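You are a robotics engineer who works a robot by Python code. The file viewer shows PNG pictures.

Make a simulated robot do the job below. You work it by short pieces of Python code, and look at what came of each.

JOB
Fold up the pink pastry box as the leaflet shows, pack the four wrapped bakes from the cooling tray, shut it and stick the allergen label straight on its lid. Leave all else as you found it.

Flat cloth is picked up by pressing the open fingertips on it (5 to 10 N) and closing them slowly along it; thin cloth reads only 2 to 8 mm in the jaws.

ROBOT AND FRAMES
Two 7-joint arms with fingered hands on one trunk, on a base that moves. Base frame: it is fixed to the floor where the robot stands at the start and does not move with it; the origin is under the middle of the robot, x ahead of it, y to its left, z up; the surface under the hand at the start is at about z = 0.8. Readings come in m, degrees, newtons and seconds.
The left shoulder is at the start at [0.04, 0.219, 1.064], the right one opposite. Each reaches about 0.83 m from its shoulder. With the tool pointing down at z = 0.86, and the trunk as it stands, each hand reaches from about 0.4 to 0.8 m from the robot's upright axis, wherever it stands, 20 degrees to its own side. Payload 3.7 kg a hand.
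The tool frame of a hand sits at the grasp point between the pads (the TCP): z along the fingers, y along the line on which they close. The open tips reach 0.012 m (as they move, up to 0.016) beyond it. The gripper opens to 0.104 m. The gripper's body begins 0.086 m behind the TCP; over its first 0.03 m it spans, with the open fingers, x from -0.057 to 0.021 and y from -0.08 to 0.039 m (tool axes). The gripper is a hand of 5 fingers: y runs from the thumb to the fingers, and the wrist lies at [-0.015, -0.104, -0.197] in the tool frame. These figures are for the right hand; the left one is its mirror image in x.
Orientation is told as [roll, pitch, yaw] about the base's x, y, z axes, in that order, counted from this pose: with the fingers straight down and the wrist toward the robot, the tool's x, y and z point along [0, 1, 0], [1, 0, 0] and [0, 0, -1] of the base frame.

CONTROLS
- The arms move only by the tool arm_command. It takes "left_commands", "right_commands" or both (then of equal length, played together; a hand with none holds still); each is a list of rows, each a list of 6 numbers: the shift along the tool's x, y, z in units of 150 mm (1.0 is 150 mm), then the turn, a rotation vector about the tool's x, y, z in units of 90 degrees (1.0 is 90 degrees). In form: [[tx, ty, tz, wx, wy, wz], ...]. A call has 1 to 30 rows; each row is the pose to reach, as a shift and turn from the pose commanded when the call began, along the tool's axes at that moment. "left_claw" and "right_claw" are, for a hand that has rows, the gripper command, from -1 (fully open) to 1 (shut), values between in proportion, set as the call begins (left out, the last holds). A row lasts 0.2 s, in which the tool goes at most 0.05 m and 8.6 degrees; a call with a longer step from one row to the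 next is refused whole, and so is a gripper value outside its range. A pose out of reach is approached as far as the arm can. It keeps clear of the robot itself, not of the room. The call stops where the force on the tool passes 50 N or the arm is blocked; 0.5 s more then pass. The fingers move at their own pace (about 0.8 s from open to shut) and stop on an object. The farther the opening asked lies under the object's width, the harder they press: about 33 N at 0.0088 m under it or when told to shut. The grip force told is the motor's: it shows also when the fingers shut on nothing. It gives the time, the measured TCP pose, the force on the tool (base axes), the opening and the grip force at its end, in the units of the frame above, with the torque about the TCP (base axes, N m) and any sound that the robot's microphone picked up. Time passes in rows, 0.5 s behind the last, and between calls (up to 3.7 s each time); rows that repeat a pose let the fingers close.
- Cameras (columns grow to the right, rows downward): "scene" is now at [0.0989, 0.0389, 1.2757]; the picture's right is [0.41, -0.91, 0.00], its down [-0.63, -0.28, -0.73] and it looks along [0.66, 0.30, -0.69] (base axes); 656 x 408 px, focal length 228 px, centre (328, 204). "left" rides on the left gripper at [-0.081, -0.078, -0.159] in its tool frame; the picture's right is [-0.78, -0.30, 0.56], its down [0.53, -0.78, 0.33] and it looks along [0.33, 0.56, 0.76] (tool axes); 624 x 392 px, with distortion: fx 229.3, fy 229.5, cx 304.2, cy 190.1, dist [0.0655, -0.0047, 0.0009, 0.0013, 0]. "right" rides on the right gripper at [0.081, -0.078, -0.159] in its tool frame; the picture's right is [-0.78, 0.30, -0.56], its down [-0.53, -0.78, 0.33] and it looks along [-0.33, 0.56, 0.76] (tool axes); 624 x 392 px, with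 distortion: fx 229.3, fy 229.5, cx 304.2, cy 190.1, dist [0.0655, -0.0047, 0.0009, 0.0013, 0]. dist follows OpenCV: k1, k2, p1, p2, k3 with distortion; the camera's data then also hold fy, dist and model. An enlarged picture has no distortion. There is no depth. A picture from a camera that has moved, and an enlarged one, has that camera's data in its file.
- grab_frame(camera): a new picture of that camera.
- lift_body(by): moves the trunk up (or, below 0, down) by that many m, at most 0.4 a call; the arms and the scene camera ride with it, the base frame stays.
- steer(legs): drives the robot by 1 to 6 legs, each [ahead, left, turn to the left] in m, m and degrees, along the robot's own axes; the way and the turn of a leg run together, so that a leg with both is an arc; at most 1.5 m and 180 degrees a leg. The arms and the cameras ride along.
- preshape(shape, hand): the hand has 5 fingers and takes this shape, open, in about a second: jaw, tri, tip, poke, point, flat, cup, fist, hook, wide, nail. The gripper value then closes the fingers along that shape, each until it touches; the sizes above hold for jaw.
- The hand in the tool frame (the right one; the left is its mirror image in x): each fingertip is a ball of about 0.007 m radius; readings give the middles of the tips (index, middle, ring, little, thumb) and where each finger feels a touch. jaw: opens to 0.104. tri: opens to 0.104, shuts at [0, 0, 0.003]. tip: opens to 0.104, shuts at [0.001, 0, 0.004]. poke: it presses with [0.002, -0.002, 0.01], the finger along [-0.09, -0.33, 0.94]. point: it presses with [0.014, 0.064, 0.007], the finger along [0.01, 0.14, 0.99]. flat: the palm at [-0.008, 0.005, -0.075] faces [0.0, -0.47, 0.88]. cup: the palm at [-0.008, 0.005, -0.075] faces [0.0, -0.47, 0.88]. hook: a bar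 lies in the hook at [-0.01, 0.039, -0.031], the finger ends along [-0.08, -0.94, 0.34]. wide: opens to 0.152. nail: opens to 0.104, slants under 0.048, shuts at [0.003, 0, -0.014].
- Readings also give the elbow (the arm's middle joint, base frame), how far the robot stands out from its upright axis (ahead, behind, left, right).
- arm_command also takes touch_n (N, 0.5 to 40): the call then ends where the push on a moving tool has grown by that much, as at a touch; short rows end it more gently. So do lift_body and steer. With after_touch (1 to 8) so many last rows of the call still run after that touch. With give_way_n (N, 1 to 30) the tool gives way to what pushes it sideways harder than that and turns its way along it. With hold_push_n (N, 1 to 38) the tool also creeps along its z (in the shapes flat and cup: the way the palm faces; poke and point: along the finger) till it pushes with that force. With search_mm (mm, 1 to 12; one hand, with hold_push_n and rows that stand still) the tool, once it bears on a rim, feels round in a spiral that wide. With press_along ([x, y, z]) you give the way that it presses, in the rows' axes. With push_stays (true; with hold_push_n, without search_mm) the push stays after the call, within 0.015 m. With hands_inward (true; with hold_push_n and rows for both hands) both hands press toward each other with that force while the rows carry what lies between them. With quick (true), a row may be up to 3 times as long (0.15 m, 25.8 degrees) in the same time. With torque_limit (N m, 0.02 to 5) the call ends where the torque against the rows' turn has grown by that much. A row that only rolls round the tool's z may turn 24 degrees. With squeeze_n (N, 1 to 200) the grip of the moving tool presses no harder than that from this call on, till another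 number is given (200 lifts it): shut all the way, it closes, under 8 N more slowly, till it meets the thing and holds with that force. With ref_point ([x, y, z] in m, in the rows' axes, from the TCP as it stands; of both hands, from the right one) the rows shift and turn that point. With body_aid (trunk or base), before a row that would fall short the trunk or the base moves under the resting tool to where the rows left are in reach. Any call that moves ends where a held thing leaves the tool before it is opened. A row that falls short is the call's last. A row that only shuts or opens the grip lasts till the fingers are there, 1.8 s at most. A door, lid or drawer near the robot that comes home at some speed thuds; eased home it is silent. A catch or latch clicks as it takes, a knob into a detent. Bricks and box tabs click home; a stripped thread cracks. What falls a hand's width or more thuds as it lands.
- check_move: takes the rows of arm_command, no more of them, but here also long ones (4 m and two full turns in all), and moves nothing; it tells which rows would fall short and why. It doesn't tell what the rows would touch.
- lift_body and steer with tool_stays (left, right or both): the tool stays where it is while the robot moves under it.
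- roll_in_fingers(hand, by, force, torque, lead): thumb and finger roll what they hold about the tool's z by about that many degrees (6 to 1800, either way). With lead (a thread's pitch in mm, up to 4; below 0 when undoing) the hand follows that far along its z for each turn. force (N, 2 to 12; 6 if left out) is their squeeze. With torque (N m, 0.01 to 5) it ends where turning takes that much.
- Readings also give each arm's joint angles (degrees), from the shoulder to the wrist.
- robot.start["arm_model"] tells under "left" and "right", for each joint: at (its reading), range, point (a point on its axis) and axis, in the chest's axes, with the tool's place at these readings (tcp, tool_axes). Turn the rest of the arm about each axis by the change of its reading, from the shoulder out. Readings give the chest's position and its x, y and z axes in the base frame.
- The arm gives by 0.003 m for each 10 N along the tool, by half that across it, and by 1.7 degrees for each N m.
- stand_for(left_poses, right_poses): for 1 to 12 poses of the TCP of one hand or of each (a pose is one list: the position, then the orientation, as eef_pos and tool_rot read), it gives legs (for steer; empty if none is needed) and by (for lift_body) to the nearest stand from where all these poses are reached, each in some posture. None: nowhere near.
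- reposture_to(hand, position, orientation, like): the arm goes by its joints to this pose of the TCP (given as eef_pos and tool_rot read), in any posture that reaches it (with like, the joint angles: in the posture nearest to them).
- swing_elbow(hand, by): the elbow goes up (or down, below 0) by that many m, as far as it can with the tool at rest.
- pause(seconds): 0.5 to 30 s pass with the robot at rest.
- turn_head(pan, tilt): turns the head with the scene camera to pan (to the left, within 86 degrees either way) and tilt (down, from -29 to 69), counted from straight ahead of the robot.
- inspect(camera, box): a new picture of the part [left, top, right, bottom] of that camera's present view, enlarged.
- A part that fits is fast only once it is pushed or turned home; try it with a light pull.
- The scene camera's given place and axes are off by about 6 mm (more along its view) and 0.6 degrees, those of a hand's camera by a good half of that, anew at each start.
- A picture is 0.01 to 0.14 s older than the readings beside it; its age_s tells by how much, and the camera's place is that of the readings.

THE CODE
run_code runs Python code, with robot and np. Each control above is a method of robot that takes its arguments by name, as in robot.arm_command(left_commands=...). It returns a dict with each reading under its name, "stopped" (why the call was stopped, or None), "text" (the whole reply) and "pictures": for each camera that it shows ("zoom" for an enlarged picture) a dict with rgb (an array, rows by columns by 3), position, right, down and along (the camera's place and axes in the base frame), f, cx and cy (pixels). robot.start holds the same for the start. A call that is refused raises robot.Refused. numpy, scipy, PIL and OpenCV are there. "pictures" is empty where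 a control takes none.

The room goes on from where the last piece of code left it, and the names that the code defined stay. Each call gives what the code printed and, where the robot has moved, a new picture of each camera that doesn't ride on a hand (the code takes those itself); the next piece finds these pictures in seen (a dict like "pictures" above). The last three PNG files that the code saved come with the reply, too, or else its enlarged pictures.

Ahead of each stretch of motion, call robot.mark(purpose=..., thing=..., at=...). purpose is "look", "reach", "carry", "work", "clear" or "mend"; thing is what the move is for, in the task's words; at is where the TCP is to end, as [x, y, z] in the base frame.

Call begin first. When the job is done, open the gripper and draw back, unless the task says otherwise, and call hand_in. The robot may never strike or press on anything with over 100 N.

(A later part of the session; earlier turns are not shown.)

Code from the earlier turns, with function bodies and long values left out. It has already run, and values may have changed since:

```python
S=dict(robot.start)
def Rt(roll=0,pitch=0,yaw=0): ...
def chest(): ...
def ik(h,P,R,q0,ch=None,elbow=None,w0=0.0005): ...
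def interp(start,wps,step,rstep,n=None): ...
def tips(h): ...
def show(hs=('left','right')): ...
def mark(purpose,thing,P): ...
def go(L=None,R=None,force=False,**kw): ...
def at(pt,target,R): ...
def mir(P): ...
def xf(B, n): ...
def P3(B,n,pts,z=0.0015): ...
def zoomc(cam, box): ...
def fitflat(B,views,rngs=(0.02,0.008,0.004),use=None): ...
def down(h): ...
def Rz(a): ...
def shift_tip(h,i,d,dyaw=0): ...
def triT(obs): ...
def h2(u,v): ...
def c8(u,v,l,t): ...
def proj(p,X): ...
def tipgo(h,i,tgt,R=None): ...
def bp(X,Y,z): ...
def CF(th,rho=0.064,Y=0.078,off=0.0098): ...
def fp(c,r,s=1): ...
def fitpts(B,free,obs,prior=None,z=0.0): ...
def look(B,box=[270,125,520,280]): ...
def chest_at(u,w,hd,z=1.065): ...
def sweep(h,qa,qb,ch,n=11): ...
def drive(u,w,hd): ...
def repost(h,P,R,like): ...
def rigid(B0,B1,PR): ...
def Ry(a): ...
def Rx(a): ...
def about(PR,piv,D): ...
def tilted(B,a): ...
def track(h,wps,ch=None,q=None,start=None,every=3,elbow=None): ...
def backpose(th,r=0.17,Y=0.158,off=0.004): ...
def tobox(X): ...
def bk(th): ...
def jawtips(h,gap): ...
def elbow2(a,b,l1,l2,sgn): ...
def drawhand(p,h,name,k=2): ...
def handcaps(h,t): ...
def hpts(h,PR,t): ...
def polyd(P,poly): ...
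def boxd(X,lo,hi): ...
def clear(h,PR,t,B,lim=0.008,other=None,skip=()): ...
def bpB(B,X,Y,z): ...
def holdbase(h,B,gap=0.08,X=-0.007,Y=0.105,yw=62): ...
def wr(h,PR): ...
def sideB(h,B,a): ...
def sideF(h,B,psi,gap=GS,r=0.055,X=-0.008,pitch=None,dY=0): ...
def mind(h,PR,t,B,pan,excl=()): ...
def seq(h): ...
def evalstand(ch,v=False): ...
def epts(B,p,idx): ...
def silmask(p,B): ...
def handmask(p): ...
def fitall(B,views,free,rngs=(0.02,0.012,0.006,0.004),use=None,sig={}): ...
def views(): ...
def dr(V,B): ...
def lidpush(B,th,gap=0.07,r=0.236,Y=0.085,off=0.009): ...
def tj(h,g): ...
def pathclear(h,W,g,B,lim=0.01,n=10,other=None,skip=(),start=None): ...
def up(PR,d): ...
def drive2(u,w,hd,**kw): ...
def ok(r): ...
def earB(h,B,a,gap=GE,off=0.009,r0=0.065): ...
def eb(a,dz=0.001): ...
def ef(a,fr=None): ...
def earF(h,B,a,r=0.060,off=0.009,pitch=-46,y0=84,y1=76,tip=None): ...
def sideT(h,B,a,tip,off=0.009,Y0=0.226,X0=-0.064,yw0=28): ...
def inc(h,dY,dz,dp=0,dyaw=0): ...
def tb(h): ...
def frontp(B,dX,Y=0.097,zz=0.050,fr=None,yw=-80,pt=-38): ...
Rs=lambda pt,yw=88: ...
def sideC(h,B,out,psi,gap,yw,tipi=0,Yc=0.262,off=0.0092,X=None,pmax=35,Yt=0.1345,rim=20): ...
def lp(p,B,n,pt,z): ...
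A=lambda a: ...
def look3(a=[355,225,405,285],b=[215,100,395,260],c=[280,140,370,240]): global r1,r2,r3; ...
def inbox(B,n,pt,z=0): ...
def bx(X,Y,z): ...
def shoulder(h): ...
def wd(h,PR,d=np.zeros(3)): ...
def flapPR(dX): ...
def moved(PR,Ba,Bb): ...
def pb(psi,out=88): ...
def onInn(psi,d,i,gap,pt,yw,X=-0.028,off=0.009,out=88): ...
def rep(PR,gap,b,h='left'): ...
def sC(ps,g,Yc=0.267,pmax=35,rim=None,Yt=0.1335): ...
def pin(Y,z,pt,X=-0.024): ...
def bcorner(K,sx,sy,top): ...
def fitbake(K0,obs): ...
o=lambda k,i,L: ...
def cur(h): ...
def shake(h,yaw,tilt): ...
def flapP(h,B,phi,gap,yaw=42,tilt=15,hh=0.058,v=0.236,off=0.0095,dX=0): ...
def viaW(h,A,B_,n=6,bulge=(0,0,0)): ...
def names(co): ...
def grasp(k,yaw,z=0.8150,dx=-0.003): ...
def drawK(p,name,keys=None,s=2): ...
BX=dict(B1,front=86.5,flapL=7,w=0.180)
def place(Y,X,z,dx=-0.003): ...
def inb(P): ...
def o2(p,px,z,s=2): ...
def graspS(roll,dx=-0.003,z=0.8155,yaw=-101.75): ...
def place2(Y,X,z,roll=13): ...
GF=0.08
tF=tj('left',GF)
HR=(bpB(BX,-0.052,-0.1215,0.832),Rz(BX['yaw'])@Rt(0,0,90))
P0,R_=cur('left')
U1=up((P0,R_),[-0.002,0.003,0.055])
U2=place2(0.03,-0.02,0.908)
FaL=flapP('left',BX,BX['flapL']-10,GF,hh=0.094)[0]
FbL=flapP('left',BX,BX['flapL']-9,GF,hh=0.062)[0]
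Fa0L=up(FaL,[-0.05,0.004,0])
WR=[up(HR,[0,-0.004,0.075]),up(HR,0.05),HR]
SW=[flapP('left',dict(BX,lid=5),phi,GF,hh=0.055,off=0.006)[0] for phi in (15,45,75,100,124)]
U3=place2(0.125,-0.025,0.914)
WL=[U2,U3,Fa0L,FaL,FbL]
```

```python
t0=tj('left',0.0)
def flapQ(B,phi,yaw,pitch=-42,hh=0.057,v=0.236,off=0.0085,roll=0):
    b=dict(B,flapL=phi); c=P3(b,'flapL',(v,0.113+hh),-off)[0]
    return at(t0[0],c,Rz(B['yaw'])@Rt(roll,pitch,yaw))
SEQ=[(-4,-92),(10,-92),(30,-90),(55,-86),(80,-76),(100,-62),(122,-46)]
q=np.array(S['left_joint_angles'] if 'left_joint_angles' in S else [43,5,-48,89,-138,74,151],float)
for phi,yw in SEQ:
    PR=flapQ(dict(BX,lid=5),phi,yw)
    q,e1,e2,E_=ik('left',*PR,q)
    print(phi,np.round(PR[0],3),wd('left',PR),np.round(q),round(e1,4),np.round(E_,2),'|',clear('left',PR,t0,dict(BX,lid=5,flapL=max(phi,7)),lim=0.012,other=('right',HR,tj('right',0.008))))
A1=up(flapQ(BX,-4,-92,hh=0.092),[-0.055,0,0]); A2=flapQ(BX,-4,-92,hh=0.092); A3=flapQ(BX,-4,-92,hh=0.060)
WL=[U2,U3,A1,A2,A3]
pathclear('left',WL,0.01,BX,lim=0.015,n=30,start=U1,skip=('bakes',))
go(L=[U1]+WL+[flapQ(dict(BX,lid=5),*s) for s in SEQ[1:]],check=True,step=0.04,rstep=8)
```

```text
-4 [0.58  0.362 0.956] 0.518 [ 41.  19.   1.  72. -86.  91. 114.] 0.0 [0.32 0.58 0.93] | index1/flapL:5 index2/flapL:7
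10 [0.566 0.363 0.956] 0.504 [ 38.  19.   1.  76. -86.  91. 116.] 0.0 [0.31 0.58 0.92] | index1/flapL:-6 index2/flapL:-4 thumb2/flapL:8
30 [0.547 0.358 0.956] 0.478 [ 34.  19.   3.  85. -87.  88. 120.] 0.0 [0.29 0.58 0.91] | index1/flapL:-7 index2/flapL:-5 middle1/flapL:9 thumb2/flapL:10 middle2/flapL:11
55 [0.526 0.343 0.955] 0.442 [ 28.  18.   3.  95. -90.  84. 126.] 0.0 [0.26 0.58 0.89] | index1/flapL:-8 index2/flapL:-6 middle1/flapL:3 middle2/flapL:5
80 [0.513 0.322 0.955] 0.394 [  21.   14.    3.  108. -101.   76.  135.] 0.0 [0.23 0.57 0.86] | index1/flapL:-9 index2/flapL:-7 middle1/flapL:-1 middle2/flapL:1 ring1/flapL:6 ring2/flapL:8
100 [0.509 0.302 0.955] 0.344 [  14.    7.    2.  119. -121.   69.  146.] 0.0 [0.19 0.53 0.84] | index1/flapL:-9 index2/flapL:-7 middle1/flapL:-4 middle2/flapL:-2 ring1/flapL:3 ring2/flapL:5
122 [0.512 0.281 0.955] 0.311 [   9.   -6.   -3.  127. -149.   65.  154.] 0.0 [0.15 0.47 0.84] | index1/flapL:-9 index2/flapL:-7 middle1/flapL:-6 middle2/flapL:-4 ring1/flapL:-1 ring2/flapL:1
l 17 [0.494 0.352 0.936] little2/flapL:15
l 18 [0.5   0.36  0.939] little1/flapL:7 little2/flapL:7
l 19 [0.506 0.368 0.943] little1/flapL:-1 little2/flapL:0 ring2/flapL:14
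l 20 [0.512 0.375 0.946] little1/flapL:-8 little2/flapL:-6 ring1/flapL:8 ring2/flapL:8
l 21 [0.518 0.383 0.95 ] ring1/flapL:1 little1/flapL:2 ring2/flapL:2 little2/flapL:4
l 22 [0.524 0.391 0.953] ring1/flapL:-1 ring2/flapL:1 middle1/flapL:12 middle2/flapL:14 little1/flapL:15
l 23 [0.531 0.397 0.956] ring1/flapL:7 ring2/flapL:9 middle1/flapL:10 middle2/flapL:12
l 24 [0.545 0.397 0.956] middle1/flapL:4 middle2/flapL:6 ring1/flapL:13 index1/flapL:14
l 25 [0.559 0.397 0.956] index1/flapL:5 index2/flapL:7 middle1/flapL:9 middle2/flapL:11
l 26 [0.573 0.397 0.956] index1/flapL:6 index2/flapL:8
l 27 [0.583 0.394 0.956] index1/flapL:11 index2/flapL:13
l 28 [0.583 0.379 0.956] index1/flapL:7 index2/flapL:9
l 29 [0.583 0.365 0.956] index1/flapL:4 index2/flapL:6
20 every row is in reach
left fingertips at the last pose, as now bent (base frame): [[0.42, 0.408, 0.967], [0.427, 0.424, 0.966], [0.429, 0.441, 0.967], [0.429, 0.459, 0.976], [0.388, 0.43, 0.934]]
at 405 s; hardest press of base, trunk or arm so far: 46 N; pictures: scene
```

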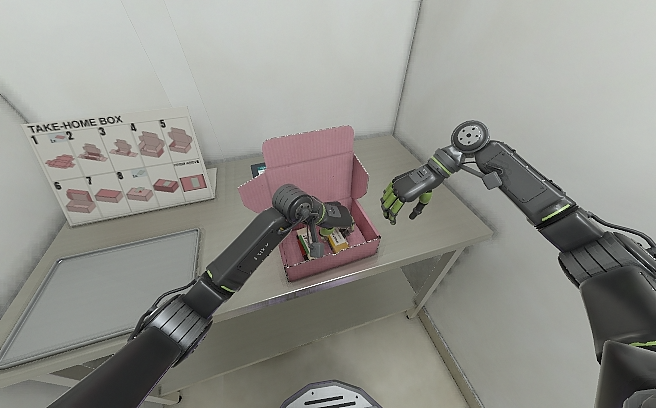

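```python
def flapQ(B,phi,yaw,pitch=-55,g=0.05,hh=0.057,v=0.236,off=0.0085,roll=0):
    b=dict(B,flapL=phi); c=P3(b,'flapL',(v,0.113+hh),-off)[0]
    return at(tj('left',g)[0],c,Rz(B['yaw'])@Rt(roll,pitch,yaw))
for pitch,g in ((-50,0.07),(-58,0.05),(-66,0.03)):
    print(pitch,g); q=np.array([43,5,-48,89,-138,74,151],float)
    for phi,yw in [(-4,-94),(10,-94),(30,-92),(55,-86),(80,-76),(100,-64),(122,-50)]:
        PR=flapQ(dict(BX,lid=5),phi,yw,pitch,g)
        q,e1,e2,E_=ik('left',*PR,q)
        print('  ',phi,wd('left',PR),np.round(q),round(e1,4),np.round(E_,2),'|',clear('left',PR,tj('left',g),dict(BX,lid=5,flapL=max(phi,7)),lim=0.008,other=('right',HR,tj('right',0.008))))
```

```text
-50 0.07
   -4 0.545 [ 40.  18.   6.  61. -82.  96. 103.] 0.0 [0.31 0.58 0.93] | 
   10 0.532 [ 37.  18.   7.  66. -81.  96. 105.] 0.0 [0.3  0.58 0.92] | index2/flapL:-1 index1/flapL:-1
   30 0.505 [ 31.  17.   8.  76. -81.  93. 109.] 0.0 [0.28 0.58 0.9 ] | index2/flapL:-1 index1/flapL:3
   55 0.461 [ 23.  15.  10.  90. -85.  86. 115.] 0.0 [0.24 0.57 0.87] | index2/flapL:0 index1/flapL:7
   80 0.408 [ 14.  10.  11. 104. -94.  77. 121.] 0.0 [0.19 0.55 0.85] | index2/flapL:0 middle2/flapL:6
   100 0.36 [   7.    2.   10.  116. -108.   68.  127.] 0.0 [0.15 0.52 0.83] | index2/flapL:-1 middle2/flapL:4
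   122 0.324 [   1.  -10.    6.  124. -129.   59.  132.] 0.0 [0.1  0.46 0.83] | index2/flapL:-1 middle2/flapL:1 ring2/flapL:6 thumb2/outL:8 thumb2/rimL:8
-58 0.05
   -4 0.553 [ 39.  15.  10.  58. -78.  96. 100.] 0.0 [0.31 0.56 0.92] | 
   10 0.54 [ 36.  15.  10.  63. -78.  96. 102.] 0.0 [0.3  0.56 0.91] | index2/flapL:-1 index1/flapL:-1
   30 0.514 [ 30.  14.  12.  73. -78.  93. 106.] 0.0 [0.27 0.56 0.89] | index2/flapL:-1 index1/flapL:4
   55 0.471 [ 22.  10.  14.  87. -81.  87. 110.] 0.0 [0.23 0.55 0.86] | index2/flapL:0 index1/flapL:8
   80 0.42 [ 14.   5.  14. 101. -89.  77. 114.] 0.0 [0.19 0.53 0.84] | index2/flapL:0 middle2/flapL:6
   100 0.375 [   6.   -3.   13.  112. -101.   66.  118.] 0.0 [0.14 0.49 0.83] | index2/flapL:-1 middle2/flapL:4
   122 0.341 [  -0.  -14.    9.  120. -118.   56.  118.] 0.0 [0.09 0.43 0.84] | index2/flapL:-1 middle2/flapL:1 ring2/flapL:7
-66 0.03
   -4 0.56 [ 39.  12.  13.  54. -75.  98.  97.] 0.0 [0.31 0.55 0.92] | 
   10 0.548 [ 36.  12.  14.  60. -74.  97.  99.] 0.0 [0.3  0.55 0.91] | index2/flapL:-1 index1/flapL:0
   30 0.523 [ 30.  10.  15.  70. -75.  94. 103.] 0.0 [0.27 0.54 0.88] | index2/flapL:-1 index1/flapL:5
   55 0.482 [ 22.   6.  17.  84. -78.  87. 106.] 0.0 [0.23 0.53 0.86] | index2/flapL:0
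   80 0.434 [ 14.   0.  17.  97. -84.  78. 108.] 0.0 [0.18 0.5  0.84] | index2/flapL:0 middle2/flapL:6
   100 0.391 [  6.  -8.  16. 108. -94.  67. 108.] 0.0 [0.14 0.47 0.83] | index2/flapL:-1 middle2/flapL:4
   122 0.361 [  -0.  -19.   13.  115. -107.   55.  105.] 0.0 [0.09 0.41 0.84] | index2/flapL:-1 middle2/flapL:2 ring2/flapL:7
at 405 s; hardest press of base, trunk or arm so far: 46 N; pictures: none, as the robot has not moved
```

```python
GQ=0.05
fq=lambda B,phi,yw,**k: flapQ(B,phi,yw,-58,GQ,**k)
A2=fq(BX,-3,-94,hh=0.093); A1=up(A2,[-0.085,-0.006,-0.004]); A3=fq(BX,-3,-94,hh=0.058)
U3=(place2(0.11,-0.022,0.918)[0],Rz(BX['yaw'])@Rt(6,-15,-91))
WL=[U2,U3,A1,A2,A3]
pathclear('left',WL,GQ,BX,lim=0.013,n=40,start=U1,skip=('bakes',))
SEQ=[(10,-94,0.236),(30,-92,0.235),(55,-86,0.234),(80,-76,0.232),(100,-64,0.230),(123,-50,0.228)]
SW=[fq(dict(BX,lid=5),phi,yw,v=v,hh=0.055) for phi,yw,v in SEQ]
go(L=[U1]+WL+SW,check=True,step=0.04,rstep=8)
pathclear('left',[U1],GQ,BX,lim=0.013,n=5,skip=('bakes','base','table'))
```

```text
l 32 [0.54  0.407 0.93 ] middle2/flapL:13
l 38 [0.582 0.386 0.932] index2/flapL:11 index1/flapL:12
l 39 [0.582 0.375 0.932] index1/flapL:7 index2/flapL:9
20 every row is in reach
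left fingertips at the last pose, as now bent (base frame): [[0.408, 0.417, 0.941], [0.415, 0.432, 0.94], [0.418, 0.448, 0.938], [0.418, 0.467, 0.945], [0.386, 0.435, 0.899]]
at 405 s; hardest press of base, trunk or arm so far: 46 N; pictures: scene
```

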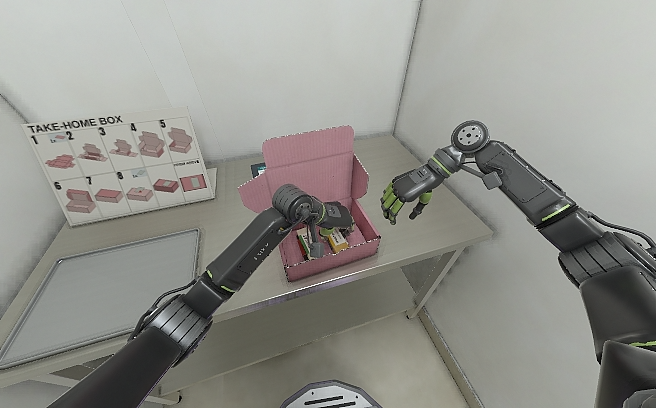

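```python
mark('clear','shortbread',U1[0])
ok(go(L=[cur('left')],lg=GQ,hold=1,quiet=True))
ok(go(L=[U1],step=0.022,quiet=True))
mark('reach','left flap of the lid',A3[0])
ok(go(L=WL,R=[up(HR,[0,-0.03,0.078]),up(HR,[0,0,0.07])],step=0.03,rstep=7))
V=views()
B1=fitall(BX,V,['u','w','yaw','front','back','lid','flapL','flapR'],use=['base','front','back','lid','flapL','flapR','outL','outR'],rngs=(0.012,0.006,0.004))
dr(V,B1)
```

```text
stopped: None {'left_mean force': [0.0, 0.11, 0.36], 'right_mean force': [-0.03, 0.09, -0.04]}
left P [0.5826 0.375  0.9274] rpy [  0.1 -58.  -91.1] F [ 0.8 -1.3 -0.1] T [ 0.01 -0.04  0.01] gap 0.0495 ff 0.1 el [0.31 0.59 0.93] q [ 40  22  -4  56 -66  90  97]
right P [0.4438 0.0593 0.9009] rpy [ 0.   0.2 93.2] F [-0.1 -0.5 -1.1] T [0.03 0.   0.01] gap 0.0393 ff 0.0 el [ 0.2  -0.14  1.02] q [ 58  40 -47  88  98 -92 -63]
{'u': 0.4885, 'w': 0.1797, 'yaw': 2.9, 'front': 86.3, 'back': 86.9, 'lid': 2.6, 'flapL': 4.6, 'flapR': 79.2} res 0.8 mm {'base': 42, 'front': 71, 'back': 16, 'lid': 9, 'flapL': 45, 'outL': 65, 'flapR': 34, 'outR': 31}
at 411 s; hardest press of base, trunk or arm so far: 46 N; pictures: scene, a.png, l.png, r.png
```

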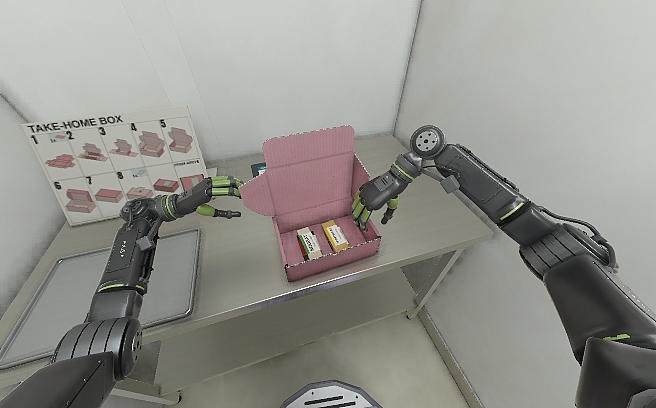

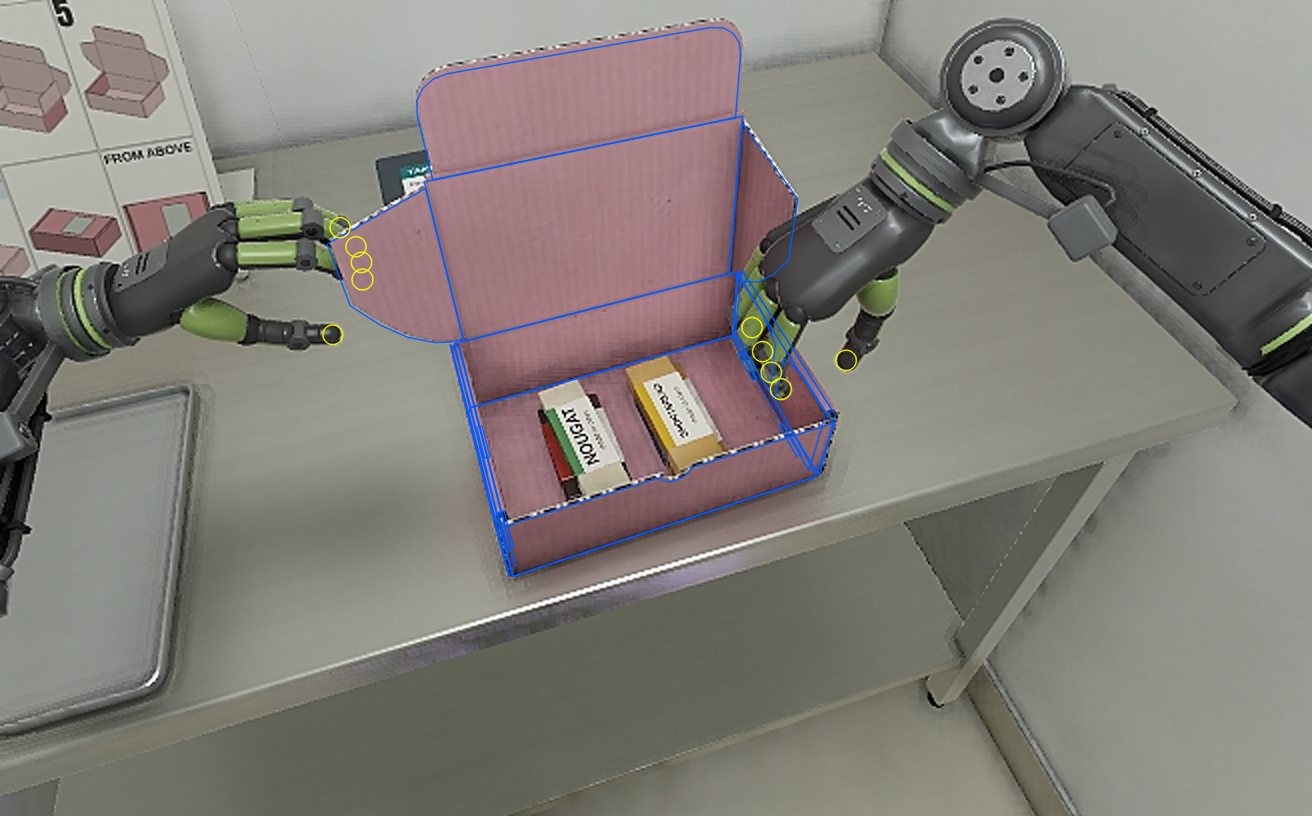

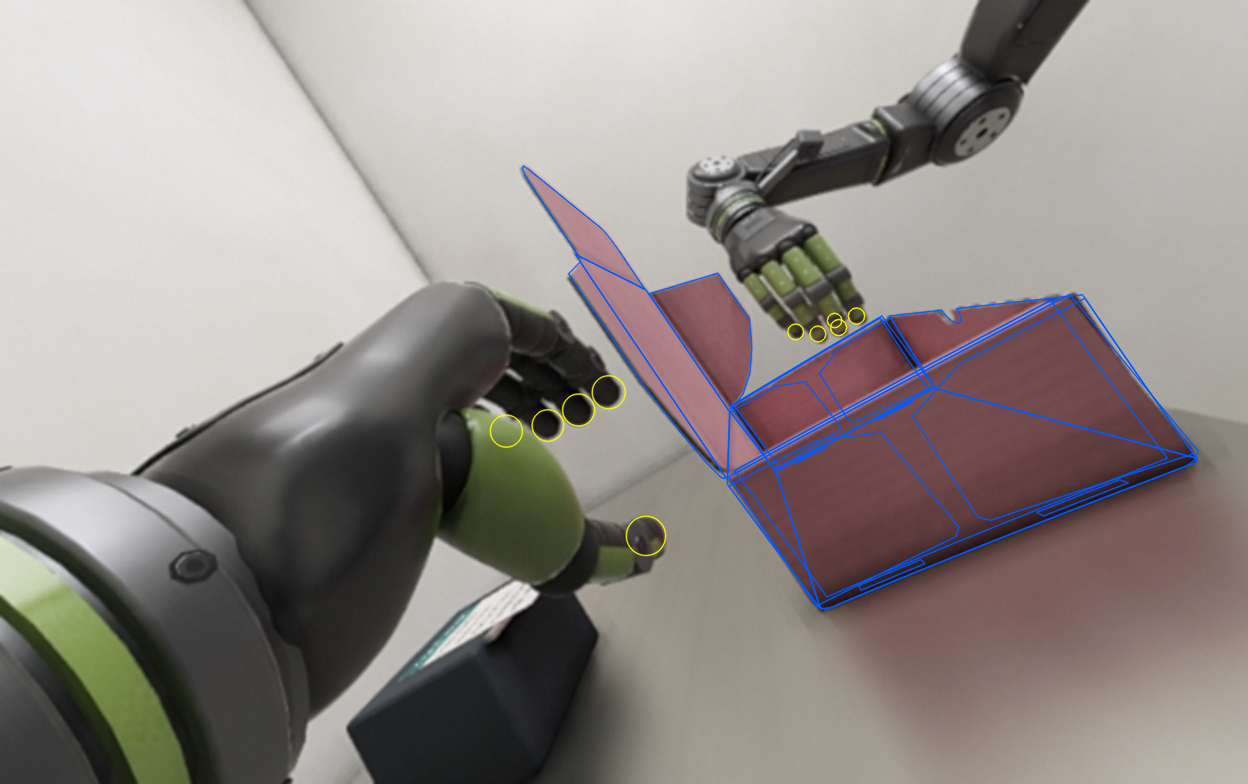

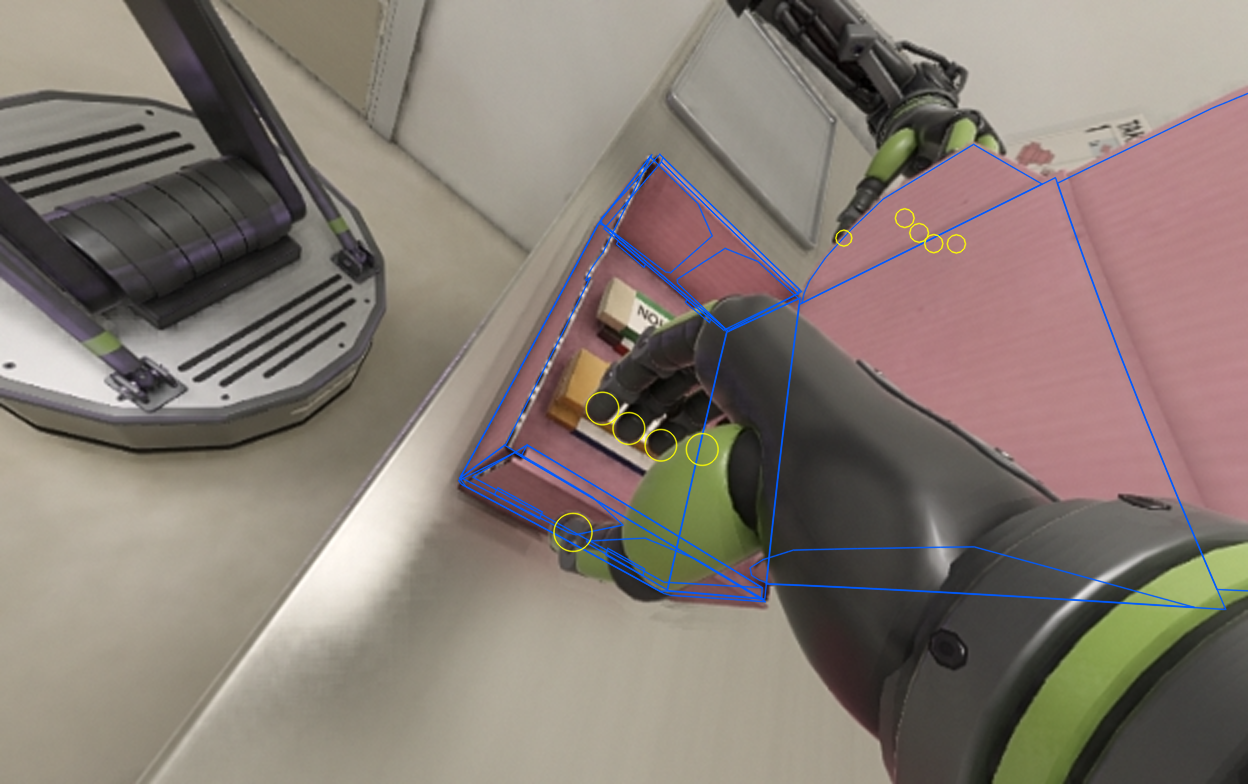

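```python
BX=dict(B1)
HR=(bpB(BX,-0.052,-0.1228,0.835),Rz(BX['yaw'])@Rt(0,0,90))
mark('reach','right wall of the box',HR[0])
ok(go(R=[up(HR,0.04),HR],step=0.02,quiet=True))
ok(go(R=[cur('right')],rg=0,squeeze_n=200,hold=1))
ok(go(R=[cur('right')],hold=2,hold_push_n=18,press_along=down('right'),push_stays=True))
V=views()
B1=fitall(BX,V,['u','w','yaw','front','back','lid','flapL','flapR'],use=['base','front','back','lid','flapL','flapR','outL','outR'],rngs=(0.008,0.005,0.004))
dr(V,B1)
```

```text
stopped: None {'left_mean force': [0.11, -0.07, 0.15], 'right_mean force': [-0.14, 0.15, 0.06], 'right_touch': [[0.0079, 0.0025, 0.0035], [-0.0097, 0.0021, 0.0042], [-0.0273, 0.0006, -0.0002], [-0.0426, 0.0015, -0.0123], [0.001, -0.0067, 0.0034]]}
right P [0.4417 0.0536 0.8379] rpy [ 0.   0.2 93.1] F [-0.8 -0.1 -0.3] T [-0.03 -0.    0.17] gap 0.0012 ff 33.1 el [ 0.19 -0.14  1.  ] q [ 51  40 -48  85  94 -87 -69]
stopped: None {'left_mean force': [0.23, -0.02, 0.05], 'right_mean force': [-0.99, -1.56, 10.74], 'right_still pressing with': 18, 'right_touch': [[0.0068, 0.0023, 0.0036], [-0.0099, 0.0022, 0.0026], [-0.0273, 0.0008, 0.0003], [-0.0427, 0.0003, -0.0123], [0.0015, -0.0078, 0.0029]]}
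right P [0.4417 0.0534 0.8368] rpy [-0.6  0.1 93. ] F [-3.8 -0.7 16.9] T [-0.08  0.07  0.22] gap 0.0014 ff 33.3 el [ 0.18 -0.14  1.  ] q [ 51  40 -48  85  94 -87 -70]
{'u': 0.4924, 'w': 0.1764, 'yaw': 2.2, 'front': 87.2, 'back': 86.7, 'lid': 4.4, 'flapL': 3.0, 'flapR': 78.9} res 0.9 mm {'base': 27, 'front': 55, 'back': 14, 'lid': 8, 'flapL': 46, 'outL': 66, 'flapR': 45, 'outR': 13}
at 416 s; hardest press of base, trunk or arm so far: 46 N; pictures: scene, a.png, l.png, r.png
```

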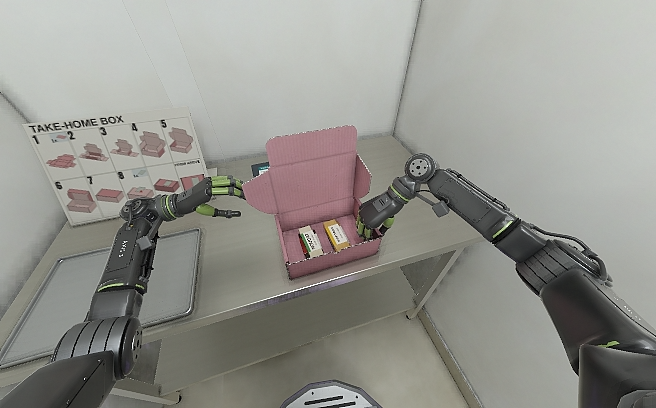

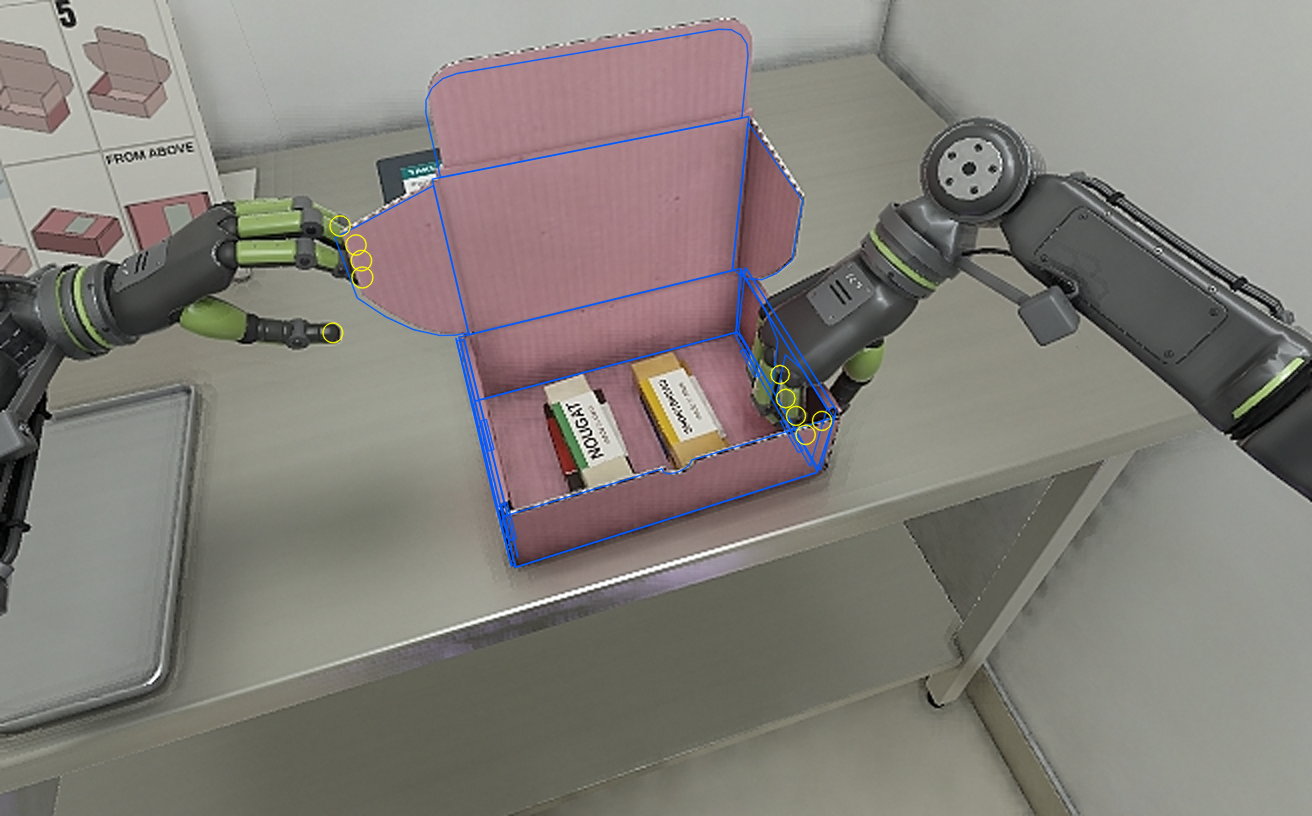

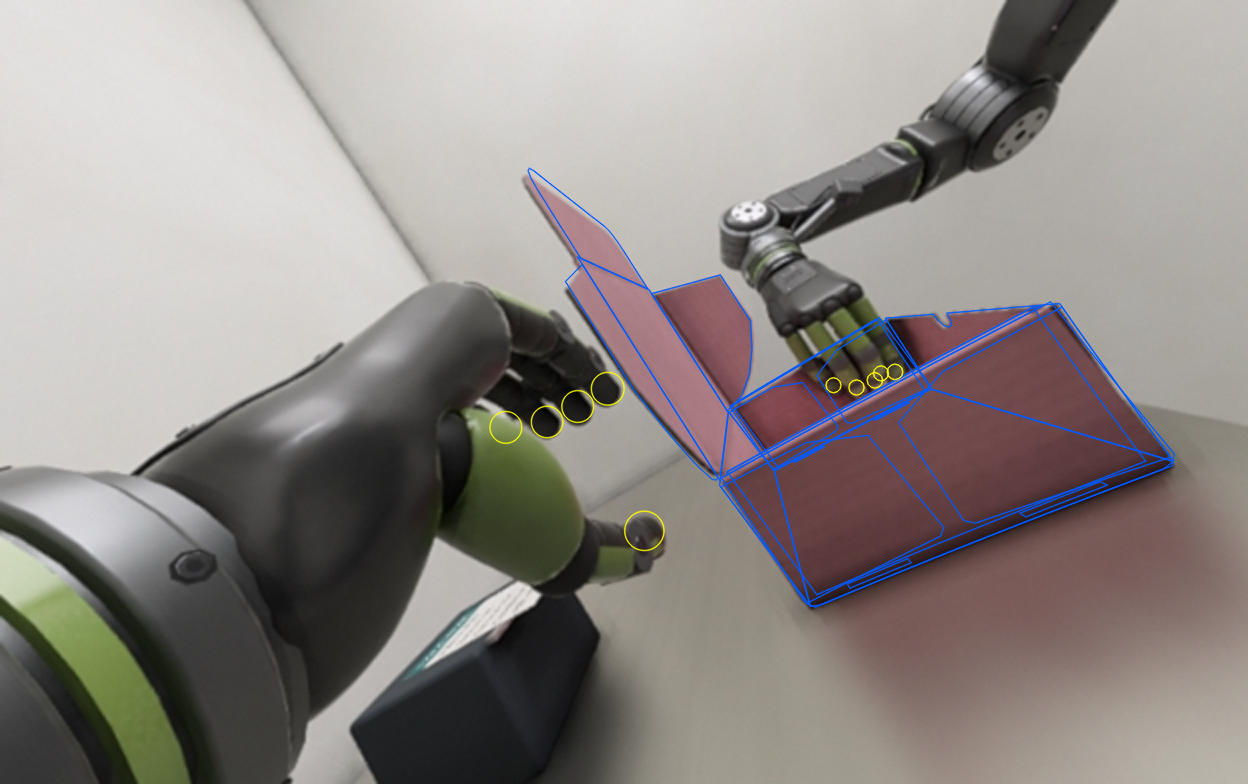

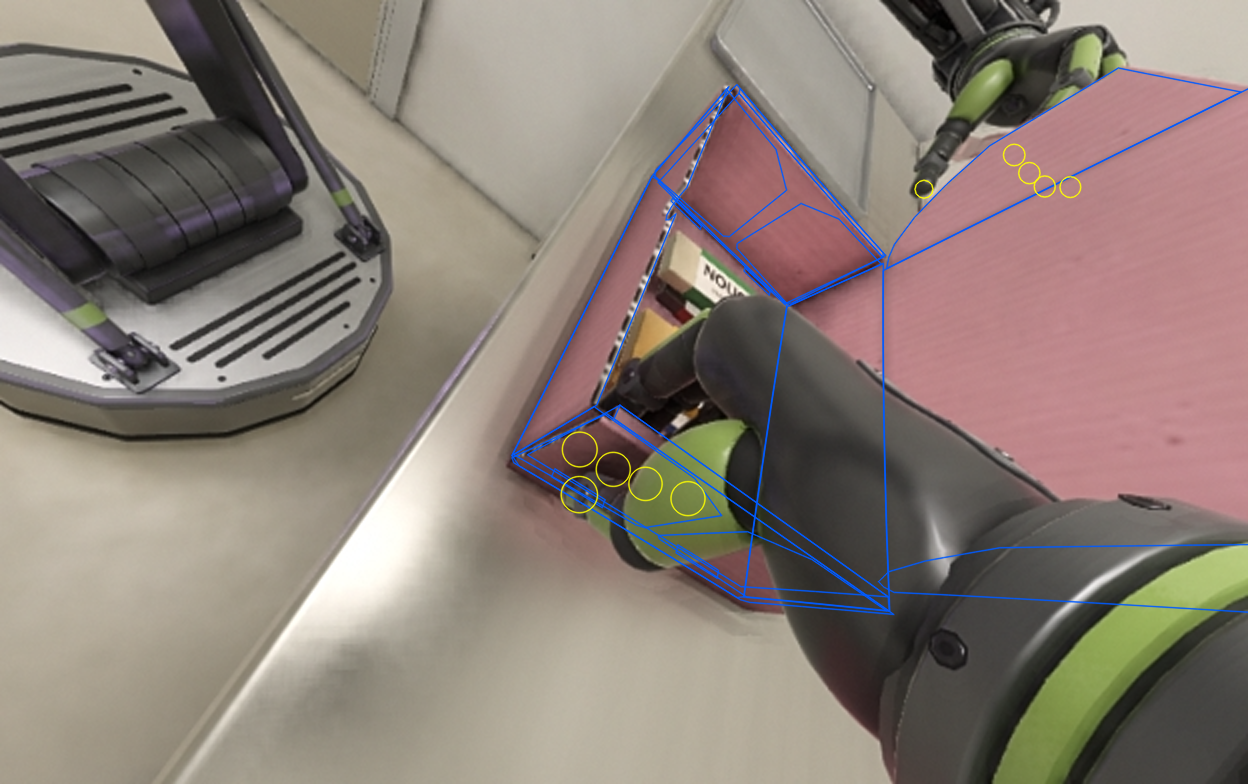

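```python
B1=fitall(B1,V,['u','w','z','roll','pitch','yaw','front','back','lid','flapL','flapR'],use=['base','front','back','lid','flapL','flapR','outL','outR'],rngs=(0.006,0.004,0.004))
R_,t_=xf(B1,'flapL'); print(np.round((tips('left')-t_)@R_,4))
dr(V,B1)
```

```text
{'u': 0.4926, 'w': 0.1752, 'z': 0.801, 'roll': 0.8, 'pitch': -0.9, 'yaw': 1.7, 'front': 86.1, 'back': 86.3, 'lid': 2.7, 'flapL': 4.8, 'flapR': 82.0} res 0.5 mm {'base': 26, 'front': 63, 'back': 17, 'lid': 8, 'flapL': 48, 'outL': 57, 'flapR': 46, 'outR': 19}
[[ 0.2288  0.1791 -0.0111]
 [ 0.2299  0.1768 -0.0283]
 [ 0.2318  0.1776 -0.045 ]
 [ 0.24    0.1846 -0.0609]
 [ 0.1742  0.2122 -0.0217]]
at 416 s; hardest press of base, trunk or arm so far: 46 N; pictures: a.png, l.png, r.png
```

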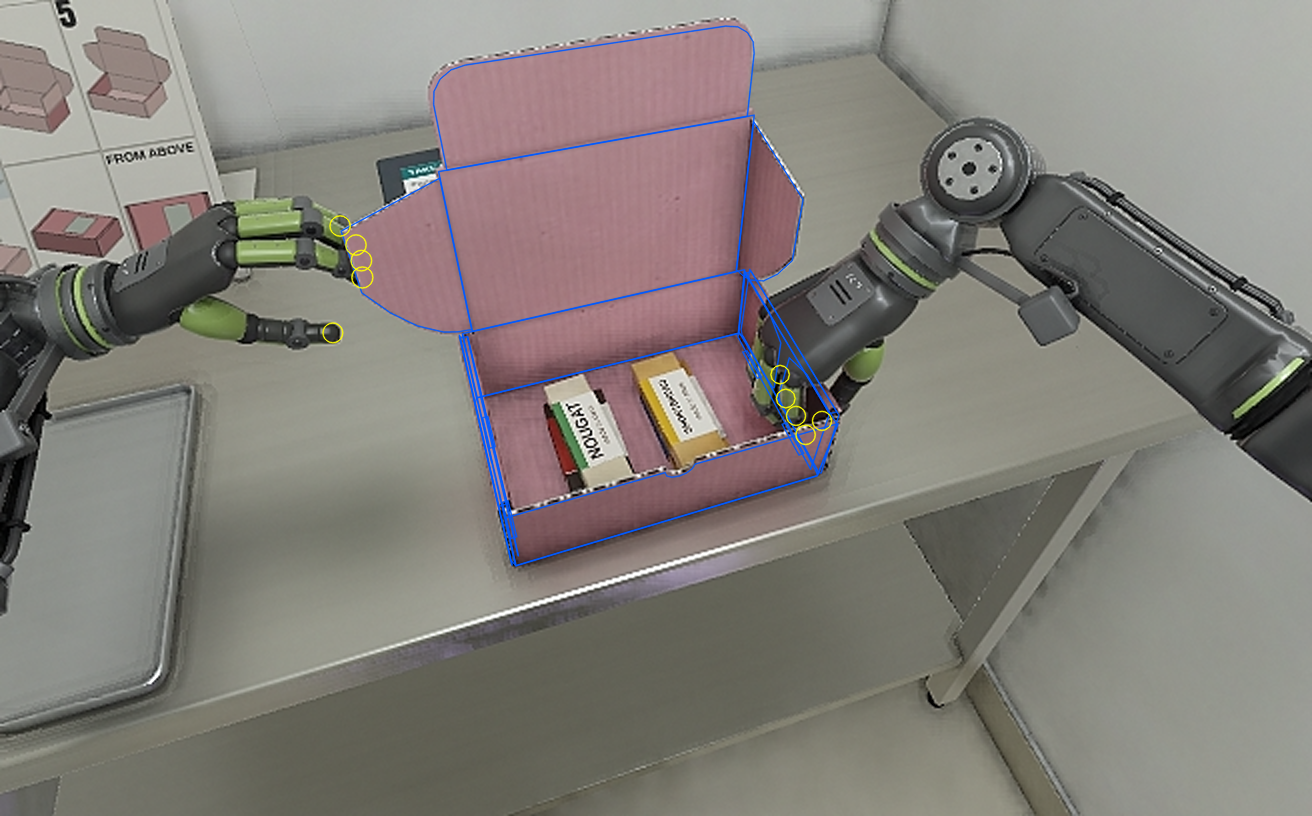

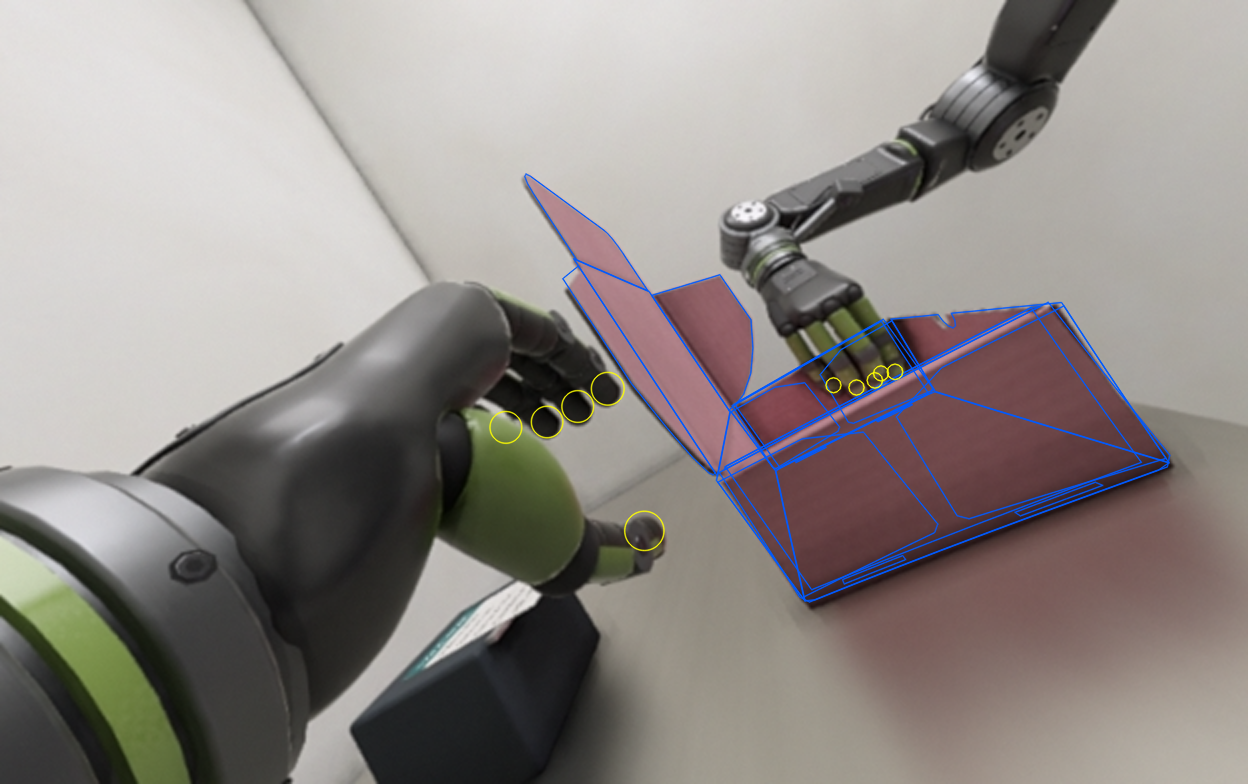

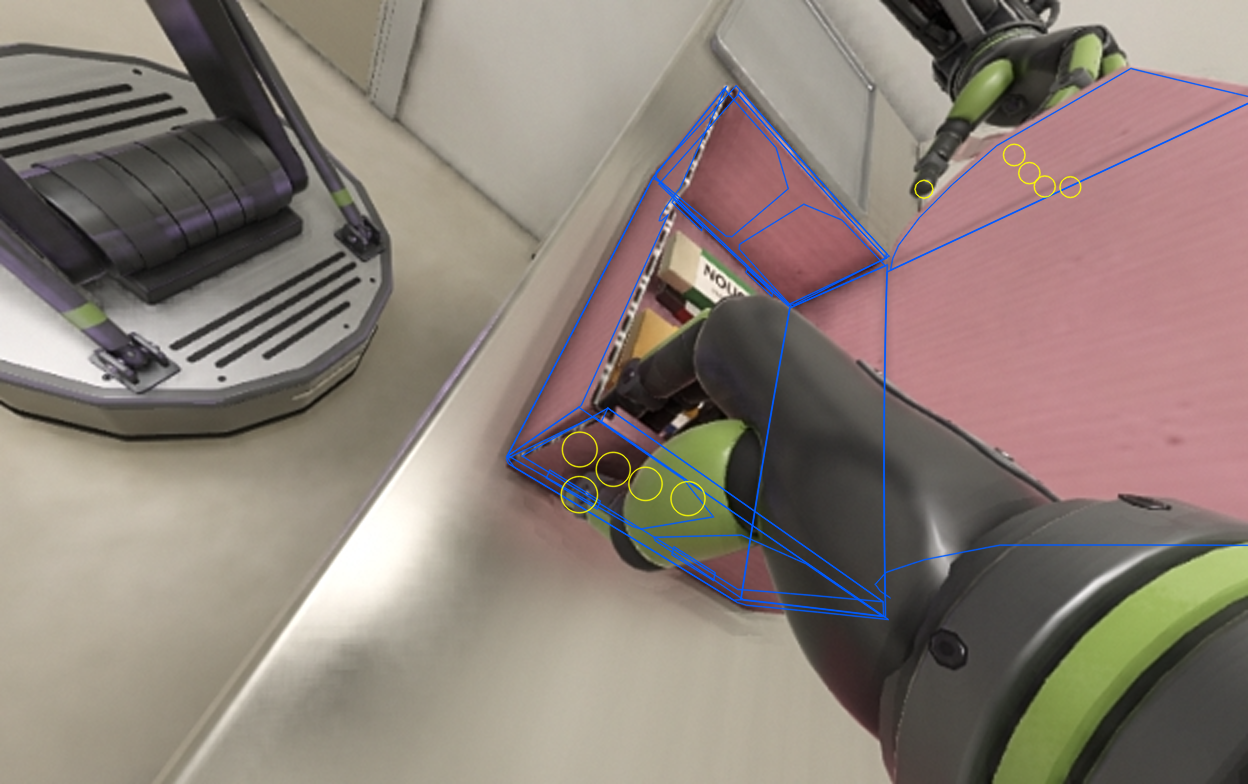

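```python
Bt=dict(B1,roll=0.4,pitch=-0.4,w=0.1758,yaw=2.0,z=0.8015,lid=3.2)
SEQ=[(2,-94,0.235,3.2,0.056),(12,-94,0.235,5,0.054),(30,-92,0.234,7,0.053),(55,-86,0.233,7.5,0.053),(70,-80,0.232,7,0.053),(85,-73,0.231,6.5,0.053)]
SW=[fq(dict(Bt,lid=l),phi,yw,v=v,hh=hh,off=0.008) for phi,yw,v,l,hh in SEQ]
mark('work','left flap of the lid',SW[-1][0])
ok(go(L=SW,step=0.011,rstep=4))
V=views()
B1=fitall(dict(Bt,flapL=83,lid=6.5),V,['u','w','z','roll','yaw','lid','flapL','flapR'],use=['base','front','back','lid','flapL','flapR','outL','outR'],rngs=(0.01,0.006,0.004))
R_,t_=xf(B1,'flapL'); print(np.round((tips('left')-t_)@R_,4)); show(['right'])
dr(V,B1)
```

```text
stopped: None {'left_touch': [[-0.0102, 0.0341, 0.0119], None, None, None, None], 'right_still pressing with': 18, 'right_touch': [[0.0063, 0.0021, 0.0042], [-0.0098, 0.0016, 0.003], [-0.0277, 0.0008, -0.0001], [-0.0438, 0.0006, -0.0124], [0.0011, -0.0083, 0.0037]]}
left P [0.5132 0.324  0.9297] rpy [  0.2 -58.  -71.1] F [ 1.   2.7 -0.3] T [-0.04  0.    0.01] gap 0.0499 ff 0.1 el [0.18 0.59 0.85] q [ 12  16   1 101 -80  60 113]
{'u': 0.4917, 'w': 0.1745, 'z': 0.8019, 'roll': 0.5, 'yaw': 1.9, 'lid': 12.9, 'flapL': 80.0, 'flapR': 79.8} res 0.7 mm {'base': 57, 'front': 56, 'back': 9, 'lid': 10, 'flapL': 21, 'outL': 48, 'flapR': 44, 'outR': 23}
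[[ 0.2391  0.1593 -0.0081]
 [ 0.2373  0.1439 -0.016 ]
 [ 0.2367  0.1305 -0.0261]
 [ 0.2428  0.1202 -0.0411]
 [ 0.1862  0.1787 -0.04  ]]
right P [0.4414 0.0533 0.8368] rpy [-0.6  0.1 93. ] F [-4.3 -1.4 18.4] T [-0.05 -0.    0.22] gap 0.001 ff 32.7 el [ 0.18 -0.14  1.  ] q [ 51  40 -48  84  94 -87 -70]
at 418 s; hardest press of base, trunk or arm so far: 46 N; pictures: scene, a.png, l.png, r.png
```

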